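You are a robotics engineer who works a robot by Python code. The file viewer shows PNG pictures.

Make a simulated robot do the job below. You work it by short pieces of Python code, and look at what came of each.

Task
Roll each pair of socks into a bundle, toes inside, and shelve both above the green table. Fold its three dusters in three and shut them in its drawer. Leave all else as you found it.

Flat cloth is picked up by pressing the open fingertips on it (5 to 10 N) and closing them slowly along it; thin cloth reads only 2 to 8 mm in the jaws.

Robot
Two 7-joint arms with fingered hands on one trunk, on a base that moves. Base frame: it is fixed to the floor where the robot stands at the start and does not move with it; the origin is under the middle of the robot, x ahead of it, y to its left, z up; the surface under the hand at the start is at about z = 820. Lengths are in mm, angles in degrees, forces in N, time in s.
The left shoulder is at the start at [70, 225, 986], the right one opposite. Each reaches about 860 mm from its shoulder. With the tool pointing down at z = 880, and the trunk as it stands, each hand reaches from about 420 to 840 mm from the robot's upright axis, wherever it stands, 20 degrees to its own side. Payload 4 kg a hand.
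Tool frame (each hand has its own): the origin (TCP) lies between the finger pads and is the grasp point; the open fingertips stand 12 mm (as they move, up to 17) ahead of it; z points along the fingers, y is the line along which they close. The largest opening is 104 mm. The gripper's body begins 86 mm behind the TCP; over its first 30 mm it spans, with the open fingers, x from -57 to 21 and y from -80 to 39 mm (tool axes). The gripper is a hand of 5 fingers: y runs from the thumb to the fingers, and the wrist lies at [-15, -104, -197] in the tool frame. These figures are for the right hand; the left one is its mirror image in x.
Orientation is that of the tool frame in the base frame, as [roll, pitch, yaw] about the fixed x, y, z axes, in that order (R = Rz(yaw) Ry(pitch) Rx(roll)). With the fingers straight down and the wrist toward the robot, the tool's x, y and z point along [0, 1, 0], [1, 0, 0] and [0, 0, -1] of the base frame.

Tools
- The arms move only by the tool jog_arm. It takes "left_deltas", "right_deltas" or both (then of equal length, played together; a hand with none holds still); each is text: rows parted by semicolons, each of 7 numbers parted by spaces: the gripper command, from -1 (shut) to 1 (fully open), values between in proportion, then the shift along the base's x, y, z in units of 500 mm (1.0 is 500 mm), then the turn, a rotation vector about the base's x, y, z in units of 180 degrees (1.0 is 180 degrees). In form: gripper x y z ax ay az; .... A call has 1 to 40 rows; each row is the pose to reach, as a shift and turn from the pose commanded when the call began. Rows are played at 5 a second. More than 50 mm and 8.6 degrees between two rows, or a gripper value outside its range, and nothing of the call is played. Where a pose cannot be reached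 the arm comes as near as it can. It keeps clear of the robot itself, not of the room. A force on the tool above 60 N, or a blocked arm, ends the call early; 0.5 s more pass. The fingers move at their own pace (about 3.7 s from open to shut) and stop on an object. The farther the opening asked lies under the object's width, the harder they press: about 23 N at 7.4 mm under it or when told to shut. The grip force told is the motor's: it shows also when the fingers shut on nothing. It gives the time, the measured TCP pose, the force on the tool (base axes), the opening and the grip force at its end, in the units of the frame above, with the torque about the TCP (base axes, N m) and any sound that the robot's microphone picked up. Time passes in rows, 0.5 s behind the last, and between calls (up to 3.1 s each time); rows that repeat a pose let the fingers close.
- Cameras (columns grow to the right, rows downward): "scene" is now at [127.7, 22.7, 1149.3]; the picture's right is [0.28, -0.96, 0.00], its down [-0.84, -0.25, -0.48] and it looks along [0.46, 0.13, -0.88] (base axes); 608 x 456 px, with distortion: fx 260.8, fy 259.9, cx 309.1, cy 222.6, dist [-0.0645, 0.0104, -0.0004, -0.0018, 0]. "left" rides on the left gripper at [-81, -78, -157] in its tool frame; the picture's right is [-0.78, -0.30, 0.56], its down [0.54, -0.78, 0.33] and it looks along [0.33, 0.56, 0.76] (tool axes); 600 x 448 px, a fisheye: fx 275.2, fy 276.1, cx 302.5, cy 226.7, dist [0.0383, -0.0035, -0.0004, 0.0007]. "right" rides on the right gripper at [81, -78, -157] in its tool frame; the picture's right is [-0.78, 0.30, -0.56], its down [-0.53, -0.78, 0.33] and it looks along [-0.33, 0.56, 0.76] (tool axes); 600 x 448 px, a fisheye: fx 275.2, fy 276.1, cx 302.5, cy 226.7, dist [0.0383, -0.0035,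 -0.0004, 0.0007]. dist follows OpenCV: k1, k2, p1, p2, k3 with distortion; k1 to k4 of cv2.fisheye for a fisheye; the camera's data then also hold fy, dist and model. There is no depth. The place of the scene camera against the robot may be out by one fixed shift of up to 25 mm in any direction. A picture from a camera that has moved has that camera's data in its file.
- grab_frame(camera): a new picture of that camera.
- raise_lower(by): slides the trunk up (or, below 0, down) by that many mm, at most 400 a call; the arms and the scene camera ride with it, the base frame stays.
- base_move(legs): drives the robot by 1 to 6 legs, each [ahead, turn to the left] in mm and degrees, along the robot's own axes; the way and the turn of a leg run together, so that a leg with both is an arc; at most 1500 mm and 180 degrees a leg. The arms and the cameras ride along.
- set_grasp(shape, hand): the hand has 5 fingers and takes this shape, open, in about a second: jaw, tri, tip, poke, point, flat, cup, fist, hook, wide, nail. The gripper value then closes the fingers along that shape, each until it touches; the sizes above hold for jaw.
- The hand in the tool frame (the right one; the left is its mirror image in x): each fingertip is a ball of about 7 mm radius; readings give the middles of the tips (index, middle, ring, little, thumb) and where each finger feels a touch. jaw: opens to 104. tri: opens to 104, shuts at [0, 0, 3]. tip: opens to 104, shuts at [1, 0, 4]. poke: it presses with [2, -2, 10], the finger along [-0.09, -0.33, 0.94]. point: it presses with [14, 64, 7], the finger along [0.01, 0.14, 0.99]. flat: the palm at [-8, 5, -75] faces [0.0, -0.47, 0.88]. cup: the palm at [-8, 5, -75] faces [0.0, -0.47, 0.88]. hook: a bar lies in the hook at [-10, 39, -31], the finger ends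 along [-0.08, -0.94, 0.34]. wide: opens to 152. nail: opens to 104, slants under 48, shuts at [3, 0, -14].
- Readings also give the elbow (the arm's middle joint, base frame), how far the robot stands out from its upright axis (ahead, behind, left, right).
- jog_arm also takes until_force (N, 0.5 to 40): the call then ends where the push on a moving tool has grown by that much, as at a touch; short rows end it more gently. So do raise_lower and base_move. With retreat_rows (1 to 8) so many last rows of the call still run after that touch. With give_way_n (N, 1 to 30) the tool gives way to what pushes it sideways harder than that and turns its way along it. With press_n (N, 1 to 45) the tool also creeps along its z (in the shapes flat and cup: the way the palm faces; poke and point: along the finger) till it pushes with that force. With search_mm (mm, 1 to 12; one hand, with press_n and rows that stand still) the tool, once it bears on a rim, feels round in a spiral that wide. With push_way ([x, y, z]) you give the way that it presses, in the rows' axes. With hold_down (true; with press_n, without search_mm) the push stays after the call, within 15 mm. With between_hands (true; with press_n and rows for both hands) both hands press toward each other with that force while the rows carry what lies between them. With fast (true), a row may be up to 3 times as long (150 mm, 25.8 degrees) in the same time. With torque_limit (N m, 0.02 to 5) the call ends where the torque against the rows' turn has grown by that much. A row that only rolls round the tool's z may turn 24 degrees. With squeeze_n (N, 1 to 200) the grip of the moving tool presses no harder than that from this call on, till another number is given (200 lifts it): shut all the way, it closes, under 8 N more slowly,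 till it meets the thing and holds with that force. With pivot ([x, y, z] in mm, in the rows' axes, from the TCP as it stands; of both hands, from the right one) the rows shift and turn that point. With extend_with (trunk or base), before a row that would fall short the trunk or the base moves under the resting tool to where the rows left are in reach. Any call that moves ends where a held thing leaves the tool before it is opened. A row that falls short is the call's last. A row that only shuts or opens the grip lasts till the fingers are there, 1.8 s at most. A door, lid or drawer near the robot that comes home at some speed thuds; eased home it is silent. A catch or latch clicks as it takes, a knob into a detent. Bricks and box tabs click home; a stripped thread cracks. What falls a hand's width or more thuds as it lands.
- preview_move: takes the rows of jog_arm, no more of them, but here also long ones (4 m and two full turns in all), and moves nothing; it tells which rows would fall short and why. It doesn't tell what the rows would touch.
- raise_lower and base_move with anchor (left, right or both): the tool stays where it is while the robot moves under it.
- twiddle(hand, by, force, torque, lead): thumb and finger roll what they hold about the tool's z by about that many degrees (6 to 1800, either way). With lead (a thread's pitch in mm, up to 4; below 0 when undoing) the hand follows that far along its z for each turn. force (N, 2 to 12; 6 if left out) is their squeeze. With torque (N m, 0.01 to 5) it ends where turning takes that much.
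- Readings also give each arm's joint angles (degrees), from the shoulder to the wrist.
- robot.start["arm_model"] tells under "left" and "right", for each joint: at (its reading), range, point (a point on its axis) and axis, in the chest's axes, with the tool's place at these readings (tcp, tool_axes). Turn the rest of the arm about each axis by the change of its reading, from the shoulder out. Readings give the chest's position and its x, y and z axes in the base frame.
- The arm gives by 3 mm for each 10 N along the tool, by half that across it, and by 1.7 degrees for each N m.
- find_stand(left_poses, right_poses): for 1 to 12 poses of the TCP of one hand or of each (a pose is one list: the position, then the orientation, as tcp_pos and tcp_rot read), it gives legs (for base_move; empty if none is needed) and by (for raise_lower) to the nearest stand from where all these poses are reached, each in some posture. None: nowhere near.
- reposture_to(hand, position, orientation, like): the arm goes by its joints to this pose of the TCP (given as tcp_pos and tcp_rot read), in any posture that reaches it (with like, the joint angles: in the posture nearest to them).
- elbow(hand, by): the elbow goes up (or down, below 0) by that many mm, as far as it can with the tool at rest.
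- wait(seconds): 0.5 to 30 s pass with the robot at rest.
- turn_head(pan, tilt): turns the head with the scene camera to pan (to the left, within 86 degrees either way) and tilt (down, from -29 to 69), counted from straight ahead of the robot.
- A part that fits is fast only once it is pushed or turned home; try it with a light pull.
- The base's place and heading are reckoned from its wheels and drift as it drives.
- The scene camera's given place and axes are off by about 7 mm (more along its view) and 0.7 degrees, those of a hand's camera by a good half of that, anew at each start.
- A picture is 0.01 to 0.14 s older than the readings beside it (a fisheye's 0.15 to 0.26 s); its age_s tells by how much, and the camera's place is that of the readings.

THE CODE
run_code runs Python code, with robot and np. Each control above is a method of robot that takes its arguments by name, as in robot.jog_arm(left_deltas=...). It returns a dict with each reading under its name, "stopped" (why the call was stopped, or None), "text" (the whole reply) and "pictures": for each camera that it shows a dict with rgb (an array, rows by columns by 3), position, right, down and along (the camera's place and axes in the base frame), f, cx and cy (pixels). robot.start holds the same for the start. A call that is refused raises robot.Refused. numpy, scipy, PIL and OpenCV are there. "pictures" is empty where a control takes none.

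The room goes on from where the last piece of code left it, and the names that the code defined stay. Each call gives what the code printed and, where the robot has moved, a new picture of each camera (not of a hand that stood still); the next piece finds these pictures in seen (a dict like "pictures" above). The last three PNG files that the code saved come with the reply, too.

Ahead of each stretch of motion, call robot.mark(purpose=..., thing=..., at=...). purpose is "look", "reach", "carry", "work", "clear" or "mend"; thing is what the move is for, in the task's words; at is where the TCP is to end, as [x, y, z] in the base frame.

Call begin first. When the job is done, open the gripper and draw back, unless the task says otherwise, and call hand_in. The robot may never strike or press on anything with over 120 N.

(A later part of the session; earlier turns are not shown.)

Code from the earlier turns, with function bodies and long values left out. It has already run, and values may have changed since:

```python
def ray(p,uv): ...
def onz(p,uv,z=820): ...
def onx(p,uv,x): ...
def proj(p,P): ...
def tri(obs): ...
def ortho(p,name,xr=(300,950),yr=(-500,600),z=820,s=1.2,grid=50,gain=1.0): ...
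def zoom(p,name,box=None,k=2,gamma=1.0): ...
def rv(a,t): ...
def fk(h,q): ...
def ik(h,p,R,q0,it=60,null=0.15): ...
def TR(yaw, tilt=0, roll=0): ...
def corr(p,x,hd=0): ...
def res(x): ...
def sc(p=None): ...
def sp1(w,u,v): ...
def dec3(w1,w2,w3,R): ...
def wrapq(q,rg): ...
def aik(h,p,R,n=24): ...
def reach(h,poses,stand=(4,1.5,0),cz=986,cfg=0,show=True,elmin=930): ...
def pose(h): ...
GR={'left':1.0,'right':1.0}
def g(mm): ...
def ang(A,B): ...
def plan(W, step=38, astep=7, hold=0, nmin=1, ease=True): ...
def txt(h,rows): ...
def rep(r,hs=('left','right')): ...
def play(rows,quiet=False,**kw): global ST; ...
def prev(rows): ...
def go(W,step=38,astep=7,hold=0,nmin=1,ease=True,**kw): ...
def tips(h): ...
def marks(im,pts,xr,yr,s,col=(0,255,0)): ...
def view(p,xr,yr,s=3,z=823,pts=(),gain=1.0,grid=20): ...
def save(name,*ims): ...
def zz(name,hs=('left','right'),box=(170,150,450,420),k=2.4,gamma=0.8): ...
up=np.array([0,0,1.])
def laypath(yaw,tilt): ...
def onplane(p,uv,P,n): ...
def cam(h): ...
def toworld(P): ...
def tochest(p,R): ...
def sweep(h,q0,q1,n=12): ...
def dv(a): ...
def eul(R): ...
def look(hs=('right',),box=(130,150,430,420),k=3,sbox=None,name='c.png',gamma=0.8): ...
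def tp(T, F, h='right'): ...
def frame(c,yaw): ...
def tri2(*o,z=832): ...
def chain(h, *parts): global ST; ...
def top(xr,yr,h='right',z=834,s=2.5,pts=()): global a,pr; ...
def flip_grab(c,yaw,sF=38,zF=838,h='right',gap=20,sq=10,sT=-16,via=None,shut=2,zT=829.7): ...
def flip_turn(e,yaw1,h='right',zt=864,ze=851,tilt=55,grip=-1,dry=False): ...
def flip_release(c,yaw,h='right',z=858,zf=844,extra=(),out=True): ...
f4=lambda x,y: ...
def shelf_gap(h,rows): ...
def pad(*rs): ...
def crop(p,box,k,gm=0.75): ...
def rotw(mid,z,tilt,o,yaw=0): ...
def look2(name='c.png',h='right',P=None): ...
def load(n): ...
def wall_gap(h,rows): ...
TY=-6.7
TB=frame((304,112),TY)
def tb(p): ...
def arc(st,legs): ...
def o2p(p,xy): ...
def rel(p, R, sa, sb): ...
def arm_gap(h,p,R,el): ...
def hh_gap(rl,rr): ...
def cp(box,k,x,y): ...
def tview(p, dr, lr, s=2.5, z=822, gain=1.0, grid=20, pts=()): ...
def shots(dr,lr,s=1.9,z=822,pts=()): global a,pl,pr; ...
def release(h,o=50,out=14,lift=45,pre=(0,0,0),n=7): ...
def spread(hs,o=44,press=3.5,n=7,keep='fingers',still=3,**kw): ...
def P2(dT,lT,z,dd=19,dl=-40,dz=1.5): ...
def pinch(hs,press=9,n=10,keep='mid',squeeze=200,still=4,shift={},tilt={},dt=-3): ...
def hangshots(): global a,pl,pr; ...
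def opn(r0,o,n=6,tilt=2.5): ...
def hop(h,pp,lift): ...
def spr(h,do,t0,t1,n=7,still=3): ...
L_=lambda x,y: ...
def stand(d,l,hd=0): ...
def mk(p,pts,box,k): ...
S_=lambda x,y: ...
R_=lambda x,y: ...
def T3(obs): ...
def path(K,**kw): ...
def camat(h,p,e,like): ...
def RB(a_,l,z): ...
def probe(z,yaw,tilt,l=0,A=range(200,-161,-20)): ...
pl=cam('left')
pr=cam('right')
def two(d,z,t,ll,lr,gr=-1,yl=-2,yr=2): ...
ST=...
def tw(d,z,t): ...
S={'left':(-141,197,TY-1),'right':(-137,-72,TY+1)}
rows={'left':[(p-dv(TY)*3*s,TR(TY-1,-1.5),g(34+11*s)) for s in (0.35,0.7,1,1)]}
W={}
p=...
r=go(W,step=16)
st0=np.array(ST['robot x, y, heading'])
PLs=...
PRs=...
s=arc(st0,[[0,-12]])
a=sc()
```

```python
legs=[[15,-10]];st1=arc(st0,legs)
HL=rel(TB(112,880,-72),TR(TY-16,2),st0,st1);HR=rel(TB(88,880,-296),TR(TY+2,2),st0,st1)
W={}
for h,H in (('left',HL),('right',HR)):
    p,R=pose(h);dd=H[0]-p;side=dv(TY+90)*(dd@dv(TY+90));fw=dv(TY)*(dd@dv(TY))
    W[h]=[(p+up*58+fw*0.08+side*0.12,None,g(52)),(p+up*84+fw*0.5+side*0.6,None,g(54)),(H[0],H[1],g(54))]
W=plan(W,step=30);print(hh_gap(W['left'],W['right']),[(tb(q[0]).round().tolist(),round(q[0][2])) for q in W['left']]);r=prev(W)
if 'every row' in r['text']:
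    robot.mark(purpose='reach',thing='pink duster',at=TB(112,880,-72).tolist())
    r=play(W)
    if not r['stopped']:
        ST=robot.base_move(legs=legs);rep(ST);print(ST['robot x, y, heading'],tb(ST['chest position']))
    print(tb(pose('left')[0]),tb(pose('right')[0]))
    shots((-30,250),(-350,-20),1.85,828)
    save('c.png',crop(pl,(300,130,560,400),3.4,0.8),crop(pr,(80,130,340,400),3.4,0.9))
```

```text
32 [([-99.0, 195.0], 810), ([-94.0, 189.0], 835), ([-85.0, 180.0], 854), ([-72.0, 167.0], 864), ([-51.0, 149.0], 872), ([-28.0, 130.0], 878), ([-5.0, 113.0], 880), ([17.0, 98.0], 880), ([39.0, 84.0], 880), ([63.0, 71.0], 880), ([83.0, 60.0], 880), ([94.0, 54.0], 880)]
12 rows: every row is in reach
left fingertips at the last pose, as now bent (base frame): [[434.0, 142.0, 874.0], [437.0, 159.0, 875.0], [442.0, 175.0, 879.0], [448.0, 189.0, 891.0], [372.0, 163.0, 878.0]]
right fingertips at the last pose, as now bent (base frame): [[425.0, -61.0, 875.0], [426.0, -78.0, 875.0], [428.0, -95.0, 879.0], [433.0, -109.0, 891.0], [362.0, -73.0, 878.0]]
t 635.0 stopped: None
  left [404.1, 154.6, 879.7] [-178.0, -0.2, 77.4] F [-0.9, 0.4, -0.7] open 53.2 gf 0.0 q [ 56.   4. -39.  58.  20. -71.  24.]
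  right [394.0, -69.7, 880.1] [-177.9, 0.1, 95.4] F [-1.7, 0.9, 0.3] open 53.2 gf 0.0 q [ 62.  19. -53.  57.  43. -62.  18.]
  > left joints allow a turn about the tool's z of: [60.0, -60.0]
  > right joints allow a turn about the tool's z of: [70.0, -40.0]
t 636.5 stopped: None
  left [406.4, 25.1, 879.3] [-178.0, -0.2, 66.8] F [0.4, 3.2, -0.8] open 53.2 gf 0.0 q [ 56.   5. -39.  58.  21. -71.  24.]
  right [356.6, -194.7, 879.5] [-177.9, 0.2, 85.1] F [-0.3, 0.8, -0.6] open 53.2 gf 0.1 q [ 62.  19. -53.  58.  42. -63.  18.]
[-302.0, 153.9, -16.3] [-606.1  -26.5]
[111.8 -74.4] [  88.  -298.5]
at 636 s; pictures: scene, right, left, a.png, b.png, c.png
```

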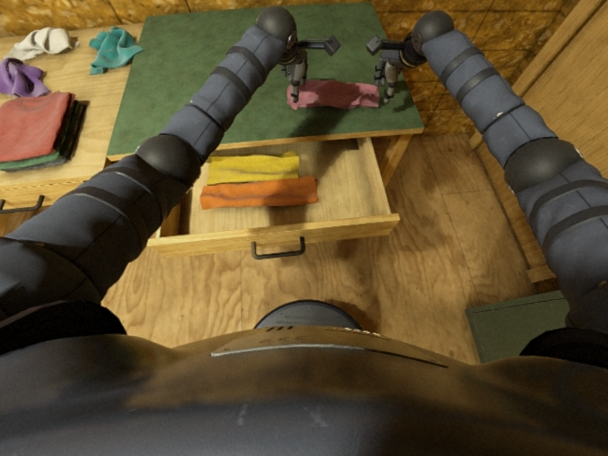

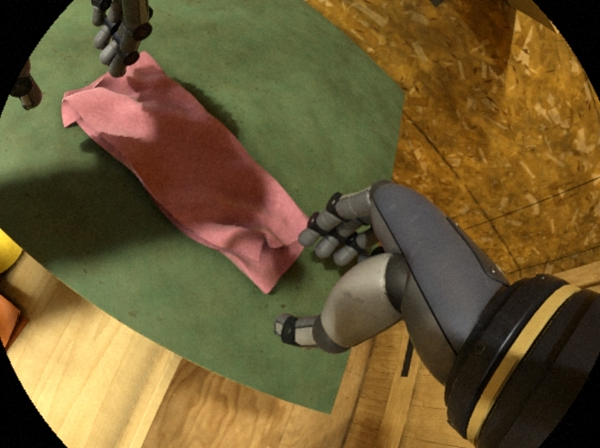

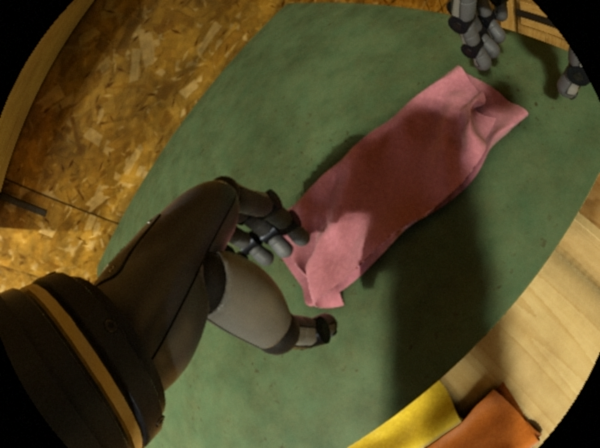

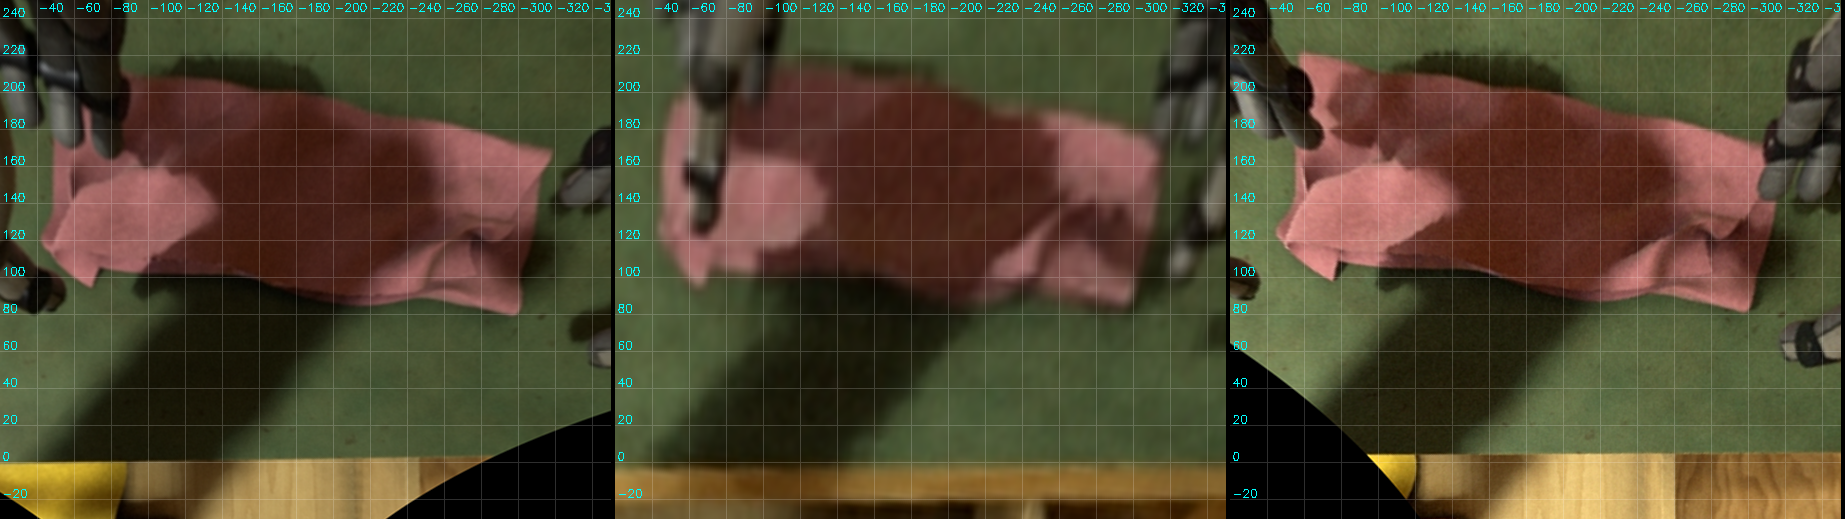

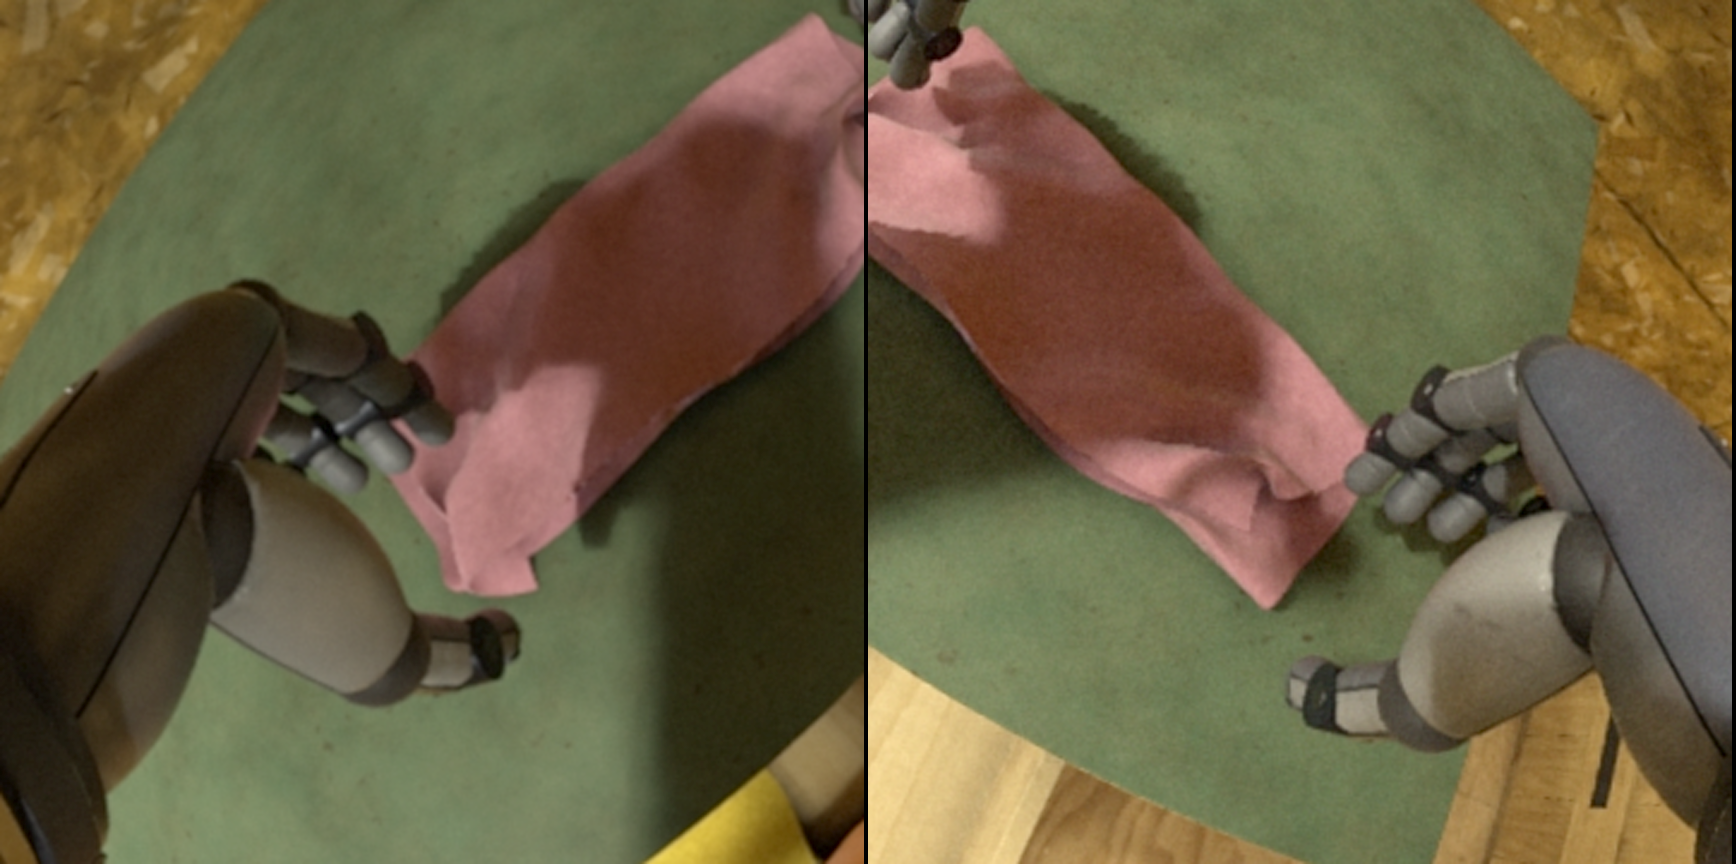

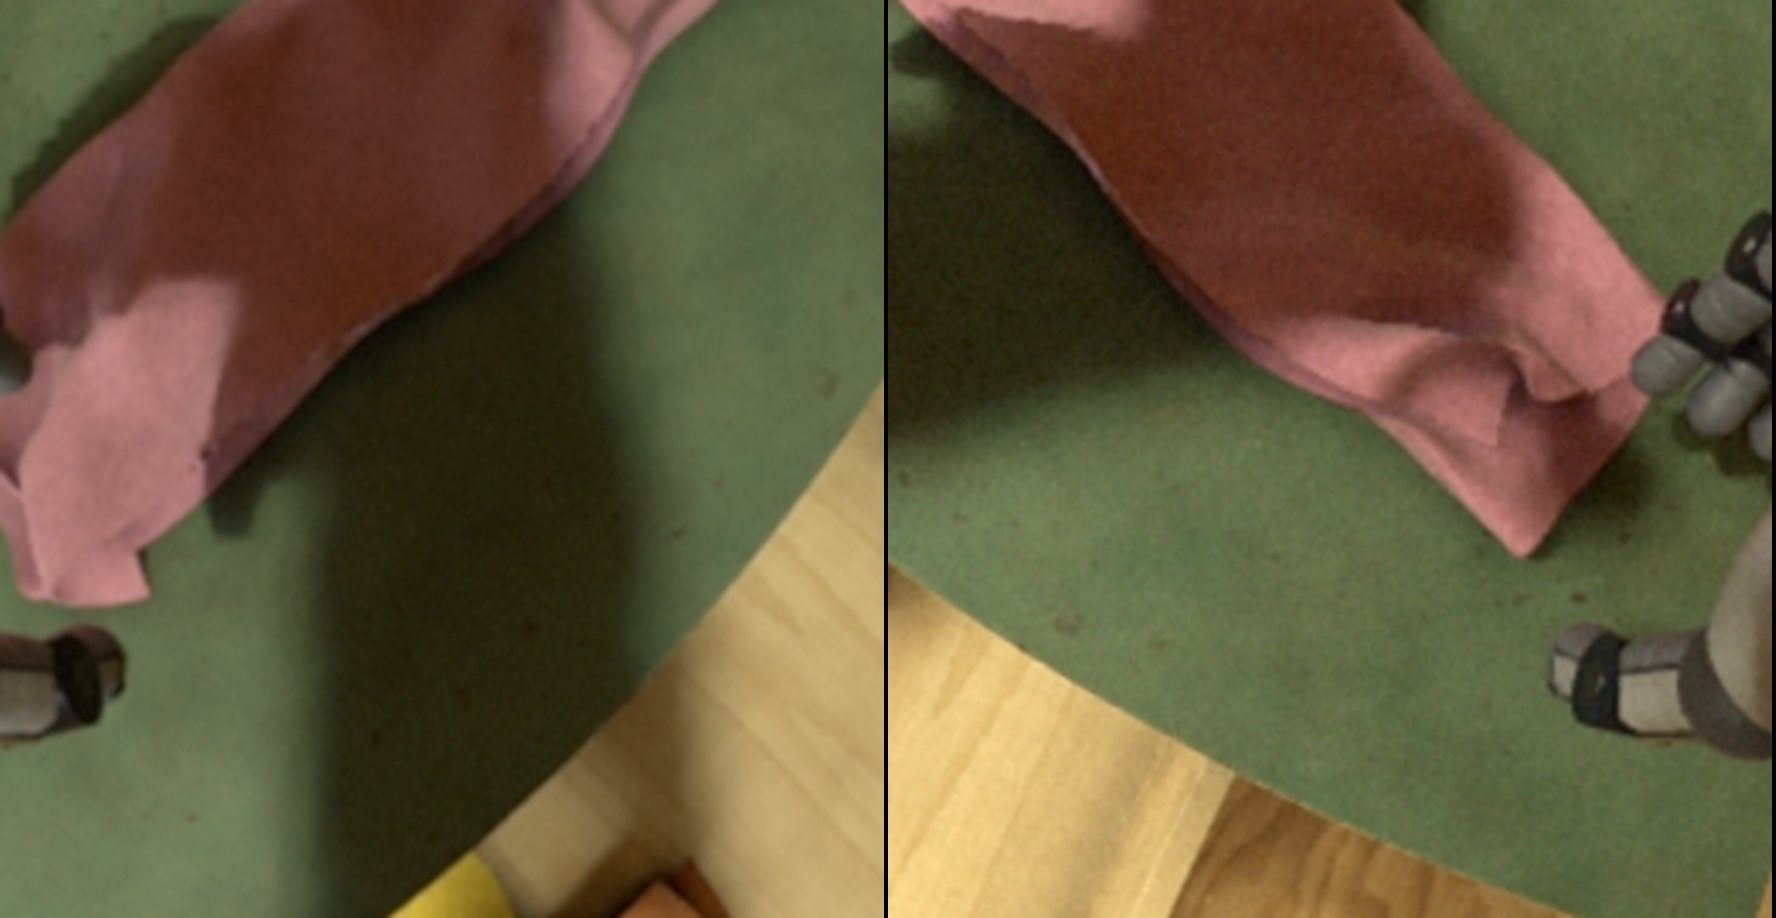

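```python
bA=(275,205,385,320);bB=(50,40,180,150);bC=(430,55,540,185);bD=(195,185,315,300)
save('a.png',crop(pl,bA,8,0.85),crop(pr,bB,7,0.95))
save('b.png',crop(pl,bC,7,0.85),crop(pr,bD,8,0.95))
```

```text
at 636 s; pictures: a.png, b.png
```

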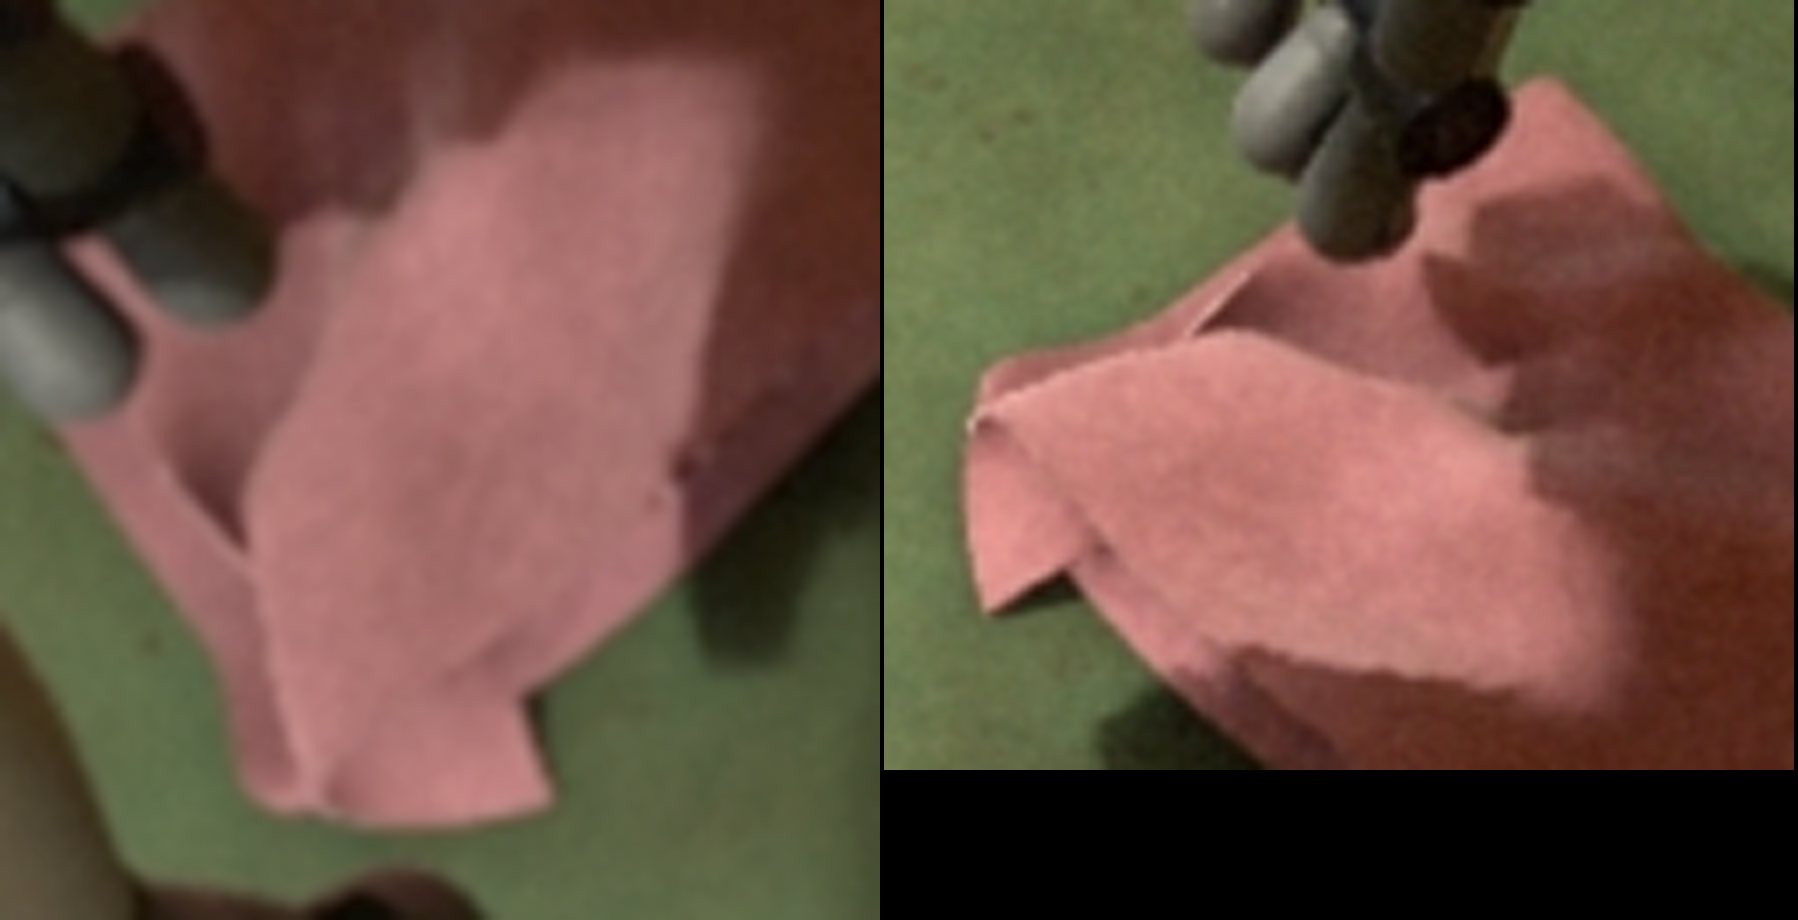

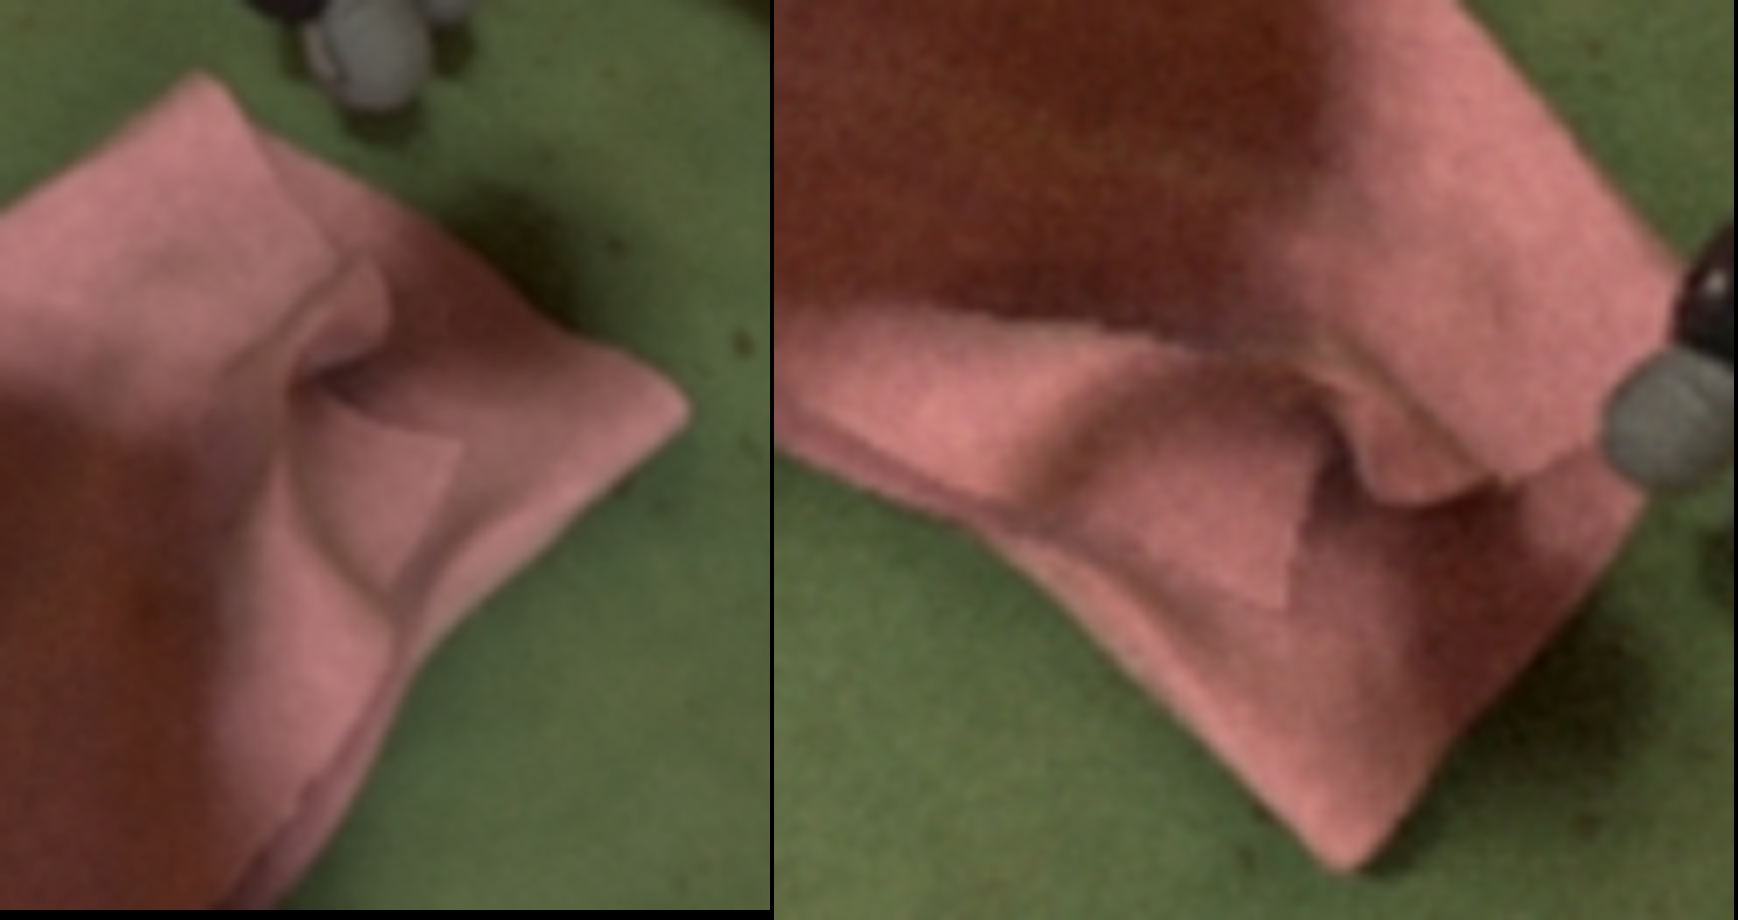

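```python
for nm,l,r_ in (('tip',(552,803),(106,612)),('pleat apex',(318,780),(101,415)),('arch side',(250,490),(341,335)),('valley edge',(165,460),(361,275)),('notch',(522,697),(186,570)),('foldA L',(255,800),(100,375))):
    print(nm,end=' ');T3([(pl,cp(bA,8,*l)),(pr,cp(bB,7,*r_))])
for nm,l,r_ in (('corner',(462,438),(513,608)),('ridge apex',(292,395),(536,385)),('side pleat',(385,335),(611,495)),('pleat root',(335,262),(735,482)),('foldA R',(690,408),(571,872)),('ridge near',(392,610),(246,490))):
    print(nm,end=' ');T3([(pl,cp(bC,7,*l)),(pr,cp(bD,8,*r_))])
```

```text
tip [103.7 -63.6] 810 [2.3, 2.3]
pleat apex [119.  -48.2] 824 [1.4, 1.4]
arch side [150.6 -63.2] 825 [0.8, 0.8]
valley edge [160.  -57.7] 827 [0.1, 0.1]
notch [113.8 -69.8] 814 [2.1, 2.1]
foldA L [125.8 -38.1] 819 [1.8, 1.8]
corner [ 105.7 -282.5] 822 [0.8, 0.8]
ridge apex [ 124.9 -270.7] 830 [1.5, 1.5]
side pleat [ 117.5 -283. ] 834 [1.0, 1.0]
pleat root [ 136.1 -300.7] 820 [0.3, 0.3]
foldA R [  80.9 -299.2] 828 [0.8, 0.8]
ridge near [  95.7 -248.8] 832 [1.0, 1.0]
at 636 s; pictures: none, as the robot has not moved
```

```python
TRr=TB(101,836.0,-277);PR=tp(TRr,TRr+dv(TY+15)*47-up*0.3)
TLl=TB(122,836.0,-60);PL=tp(TLl,TLl+dv(TY-15)*49-up*0.3)
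W=plan({h:[(P[0]+up*20,P[1],P[2]),(P[0]+up*8,P[1],P[2]),P] for h,P in (('left',PL),('right',PR))},step=10)
print(hh_gap(W['left'],W['right']));r=prev(W)
if 'every row' in r['text']:
    robot.mark(purpose='reach',thing='pink duster',at=PL[0].tolist())
    r=play(W)
    for h in ('left','right'): print(h,[tb(t) for t in tips(h)[[0,1,4]]],tips(h)[[0,1,4],2].round(1))
    shots((40,250),(-350,-20),1.85,830)
    save('c.png',crop(pl,(240,190,380,340),6,0.8),crop(pr,(220,190,360,340),6,0.9))
```

```text
32
9 rows: every row is in reach
left fingertips at the last pose, as now bent (base frame): [[470.0, 12.0, 835.0], [476.0, 27.0, 835.0], [483.0, 43.0, 839.0], [491.0, 56.0, 851.0], [408.0, 43.0, 837.0]]
right fingertips at the last pose, as now bent (base frame): [[428.0, -160.0, 836.0], [430.0, -177.0, 836.0], [434.0, -193.0, 840.0], [438.0, -208.0, 852.0], [360.0, -176.0, 837.0]]
t 638.8 stopped: None
  left [440.7, 29.5, 839.1] [-179.5, 0.1, 68.2] F [1.4, 0.5, -2.4] open 35.0 gf 0.0 q [ 58.   1. -38.  42.  20. -58.  21.]
  right [395.1, -170.3, 839.5] [-179.7, -0.2, 98.3] F [-0.2, -0.4, 2.0] open 34.2 gf 0.1 q [ 65.   8. -50.  33.  53. -50.  -9.]
  > left joints allow a turn about the tool's z of: [30.0, -40.0]
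  > right joints allow a turn about the tool's z of: [60.0, -10.0]
left [array([168.3, -77.9]), array([171.3, -62. ]), array([120. , -59.7])] [835.1 835.1 836.5]
right [array([ 144.1, -258.2]), array([ 148.9, -273.3]), array([  99.9, -276.6])] [834.6 835.2 837. ]
at 639 s; pictures: scene, right, left, a.png, b.png, c.png
```

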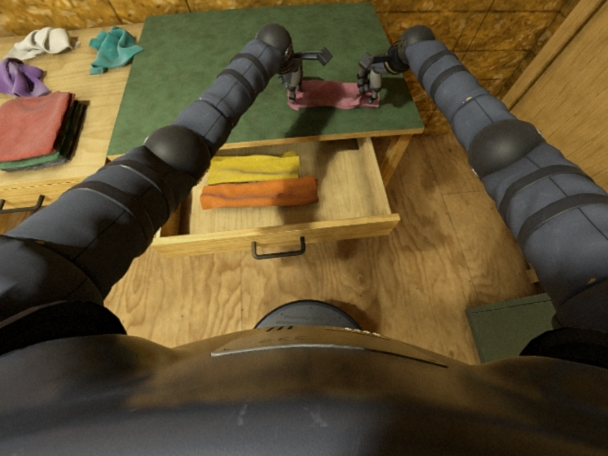

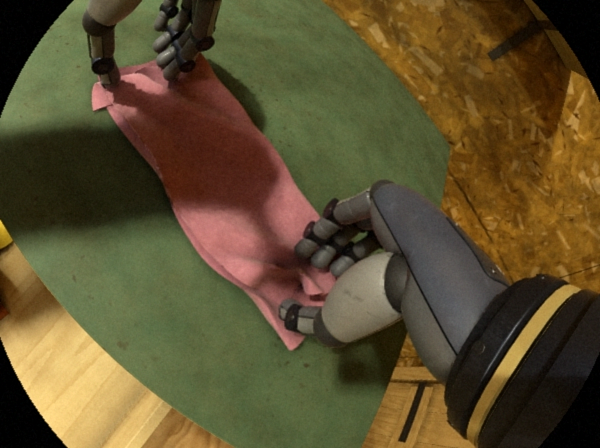

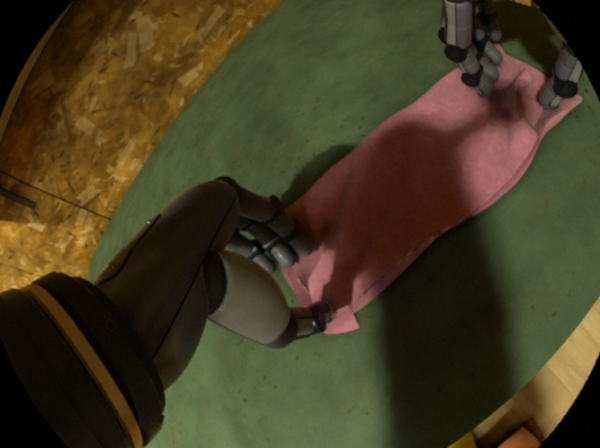

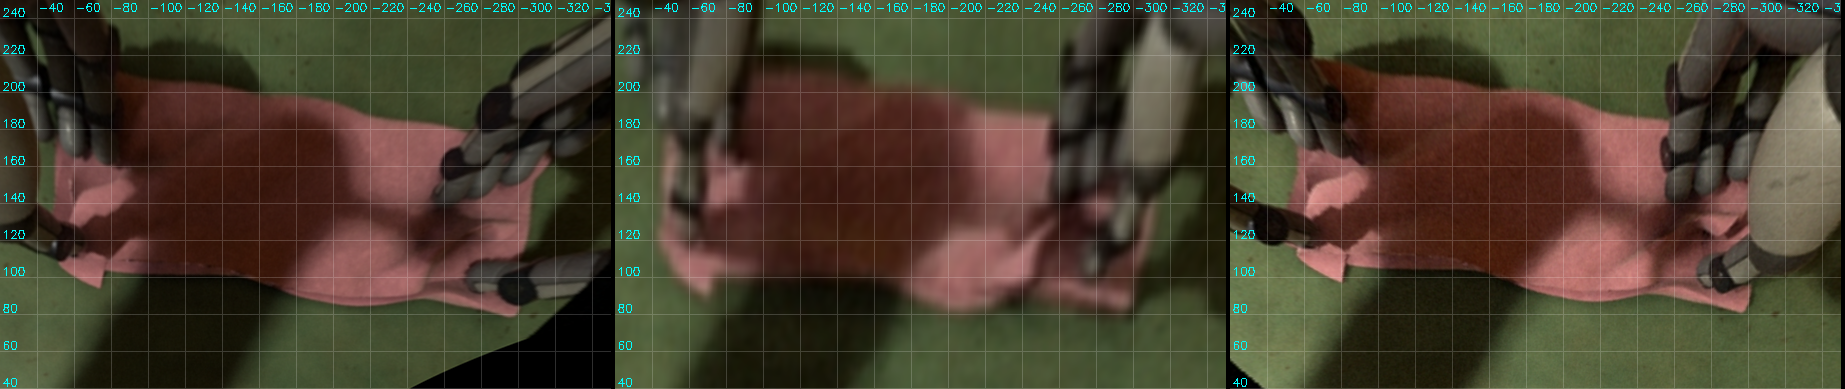

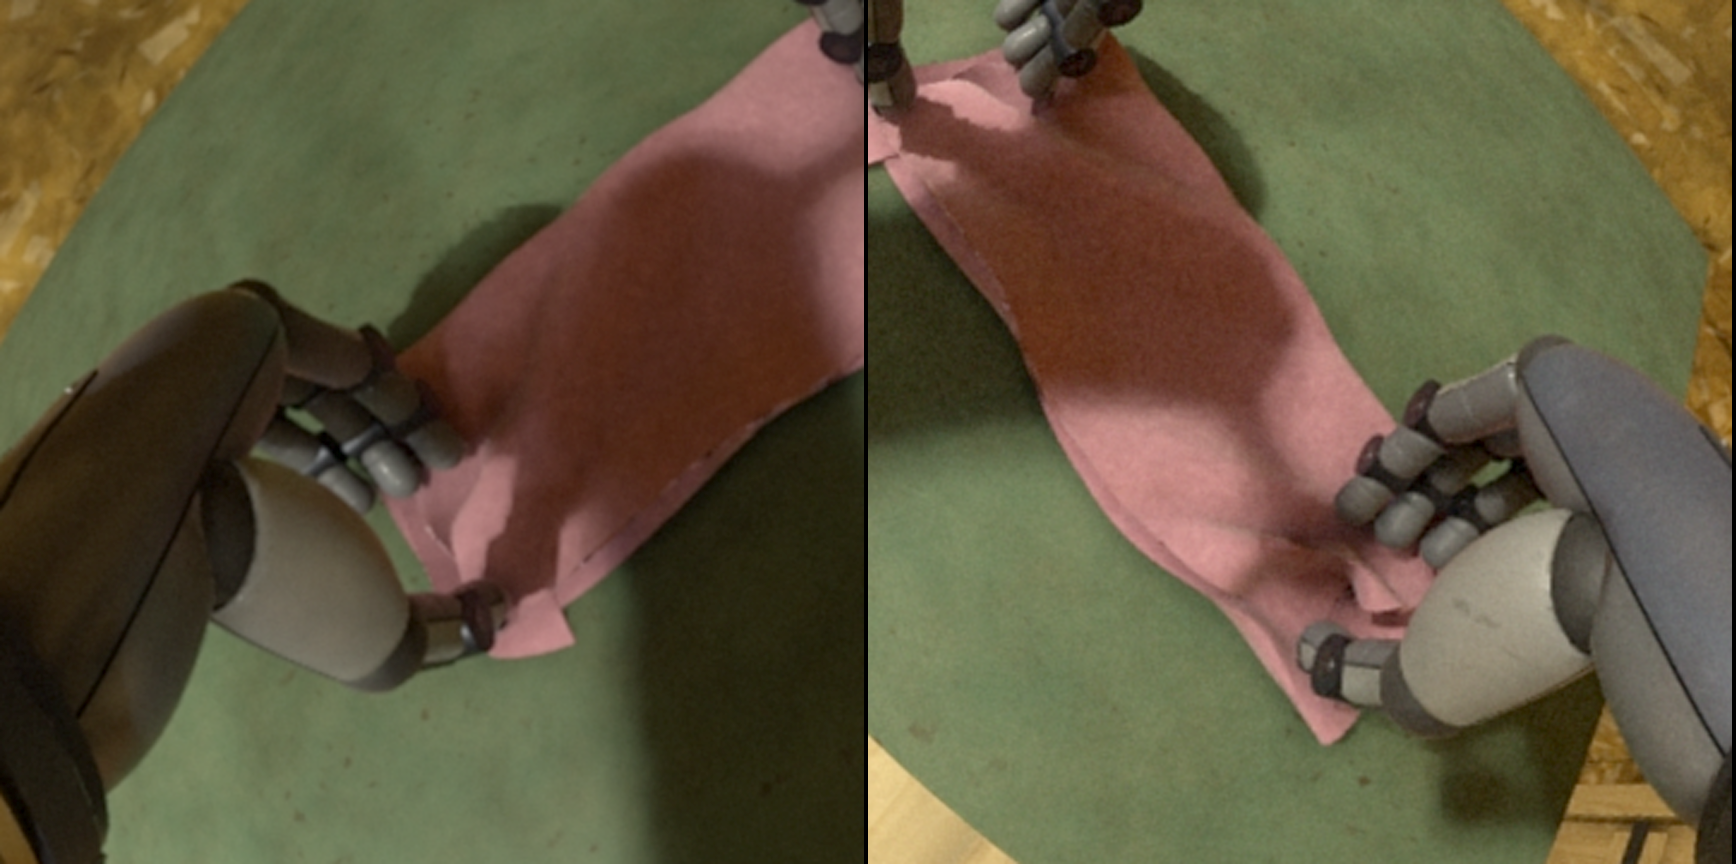

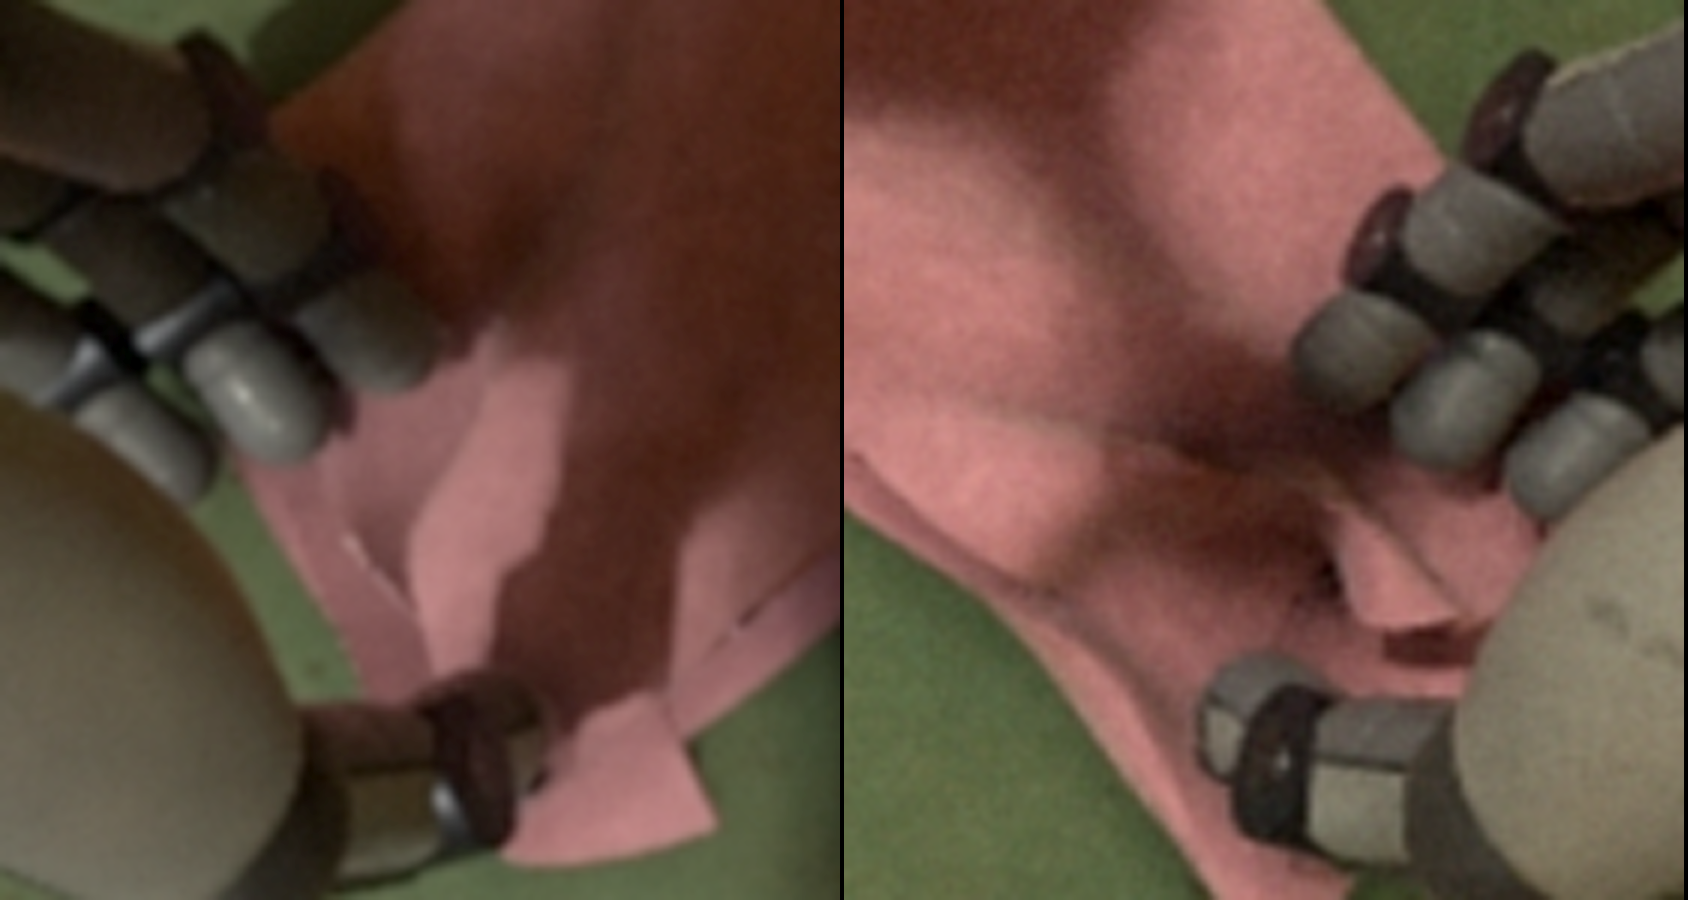

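```python
shots((40,260),(-360,0),s=1.6,z=828,pts=[tips('left')[0],tips('left')[1],tips('left')[4],tips('right')[0],tips('right')[1],tips('right')[4]])
print(tips('left').round(1),tips('right').round(1))
```

```text
[[462.   15.  835.1]
 [466.9  30.4 835.1]
 [475.2  46.2 839. ]
 [481.7  58.6 849.6]
 [416.3  38.7 836.5]] [[ 417.  -161.2  834.6]
 [ 420.  -176.8  835.2]
 [ 423.2 -194.6  838.9]
 [ 428.1 -208.6  851.6]
 [ 370.9 -174.3  837. ]]
at 639 s; pictures: a.png, b.png, c.png
```

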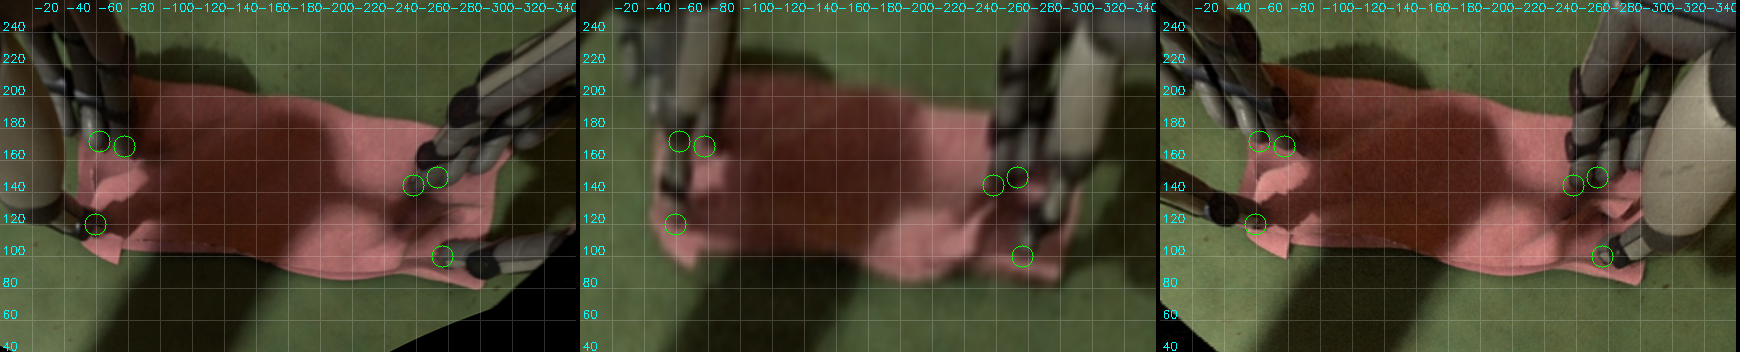

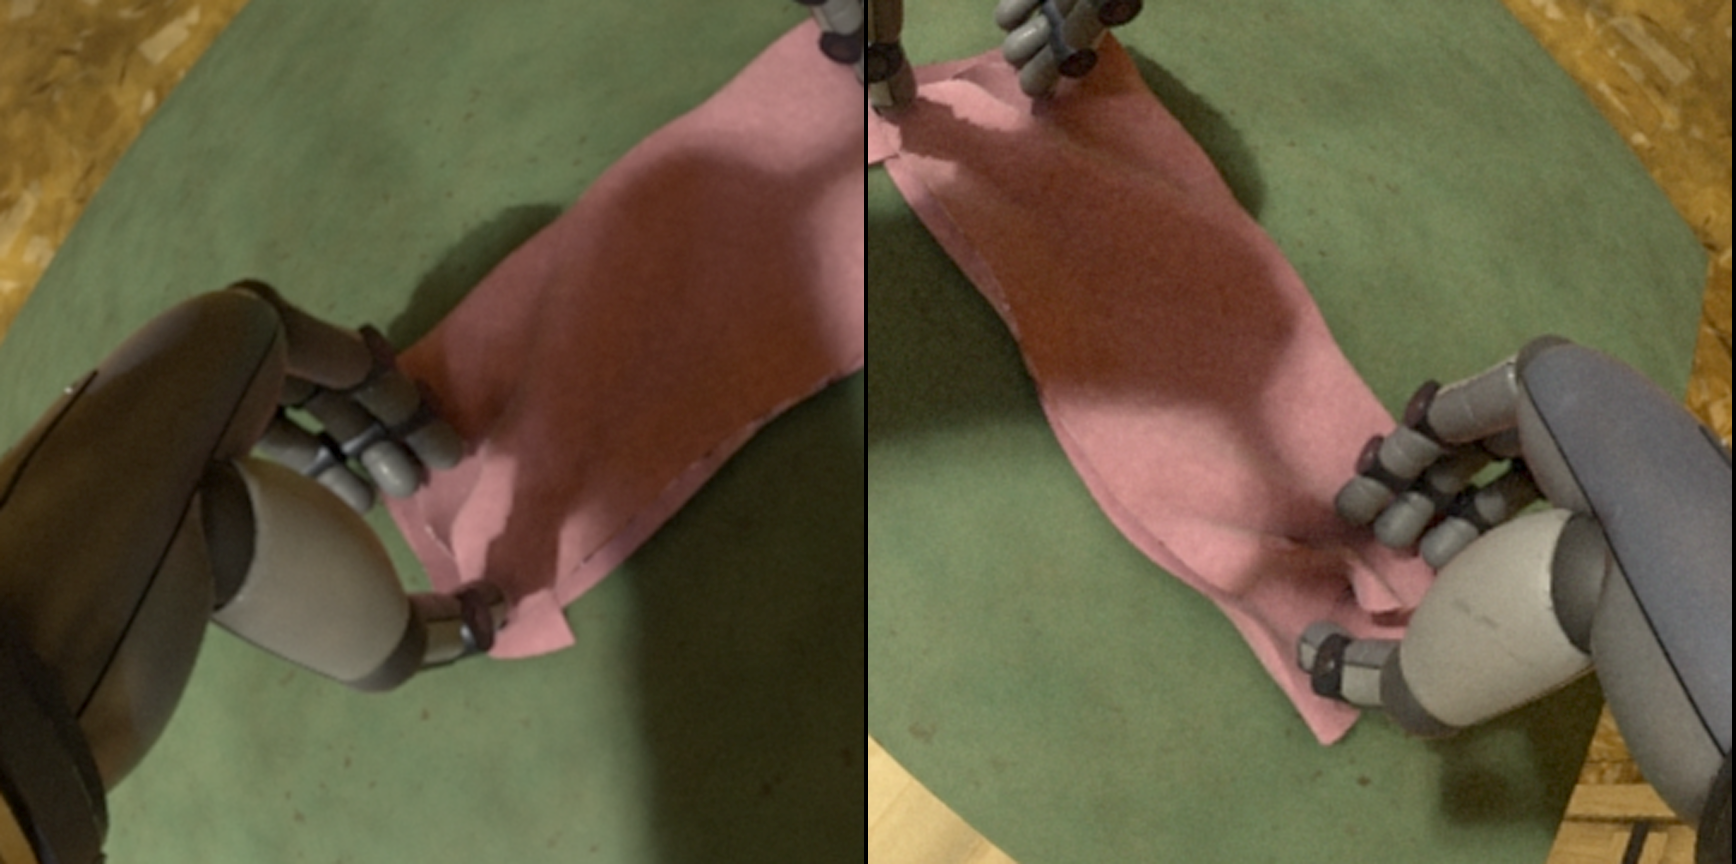

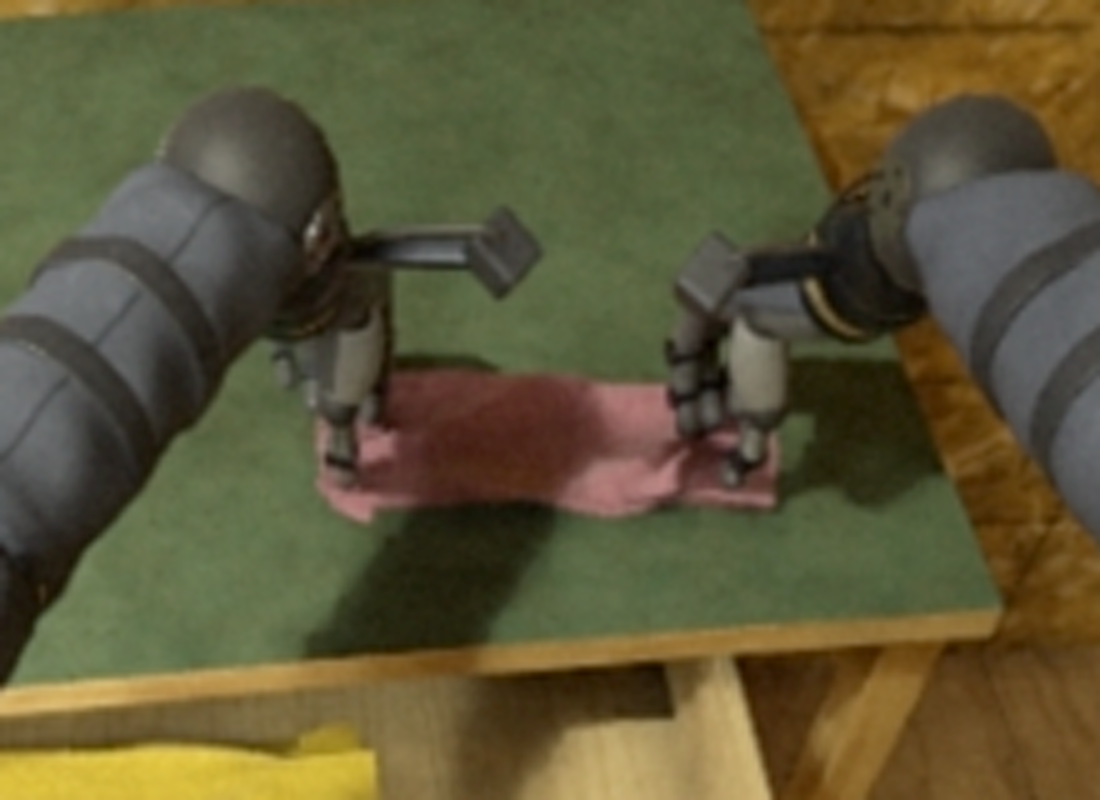

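```python
robot.mark(purpose='mend',thing='pink duster',at=pose('left')[0].tolist())
rows={}
for h,k,dz,dt in (('left',0.45,-0.8,-1.0),('right',0.35,-1.3,-2.0)):
    p,R=pose(h);o=ST[h+'_opening'];d=R[:,1].copy();d[2]=0;d/=np.linalg.norm(d);g0=g(o);m=7
    s=-k*(o-6)/2
    rows[h]=[(p+d*s*min(1,(i+1)/m)+up*dz*min(1,(i+1)/2),rv(R[:,0],np.radians(dt*min(1,(i+1)/2)))@R,g0+(-1-g0)*min(1,(i+1)/m)) for i in range(m+2)]
r=play(rows,squeeze_n=200)
print({h:tips(h)[[0,1,4]].round(1).tolist() for h in rows})
shots((40,260),(-360,0),s=1.6,z=828)
```

```text
t 641.3 stopped: stopped in row 5 (left hand): the held thing left the tool; the commanded pose is now the measured one
  left [436.6, 31.3, 838.3] [179.3, -0.1, 68.2] F [1.1, 1.9, -0.9] open 9.1 gf 0.0 q [ 56.   3. -38.  46.  19. -59.  22.]
  right [392.4, -171.2, 838.5] [178.5, 0.0, 98.2] F [0.5, -0.1, -0.7] open 9.1 gf 1.7 q [ 62.  10. -50.  38.  52. -49.  -7.]
  > left joints allow a turn about the tool's z of: [40.0, -40.0]
  > right joints allow a turn about the tool's z of: [70.0, -10.0]
  > stopped in row 5 (left hand): the held thing left the tool; the commanded pose is now the measured one
{'left': [[445.1, 22.6, 833.9], [452.4, 37.0, 834.9], [430.2, 33.9, 836.9]], 'right': [[401.3, -164.1, 835.4], [404.6, -180.8, 835.9], [387.2, -171.4, 837.0]]}
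at 642 s; pictures: scene, right, left, a.png, b.png, c.png
```

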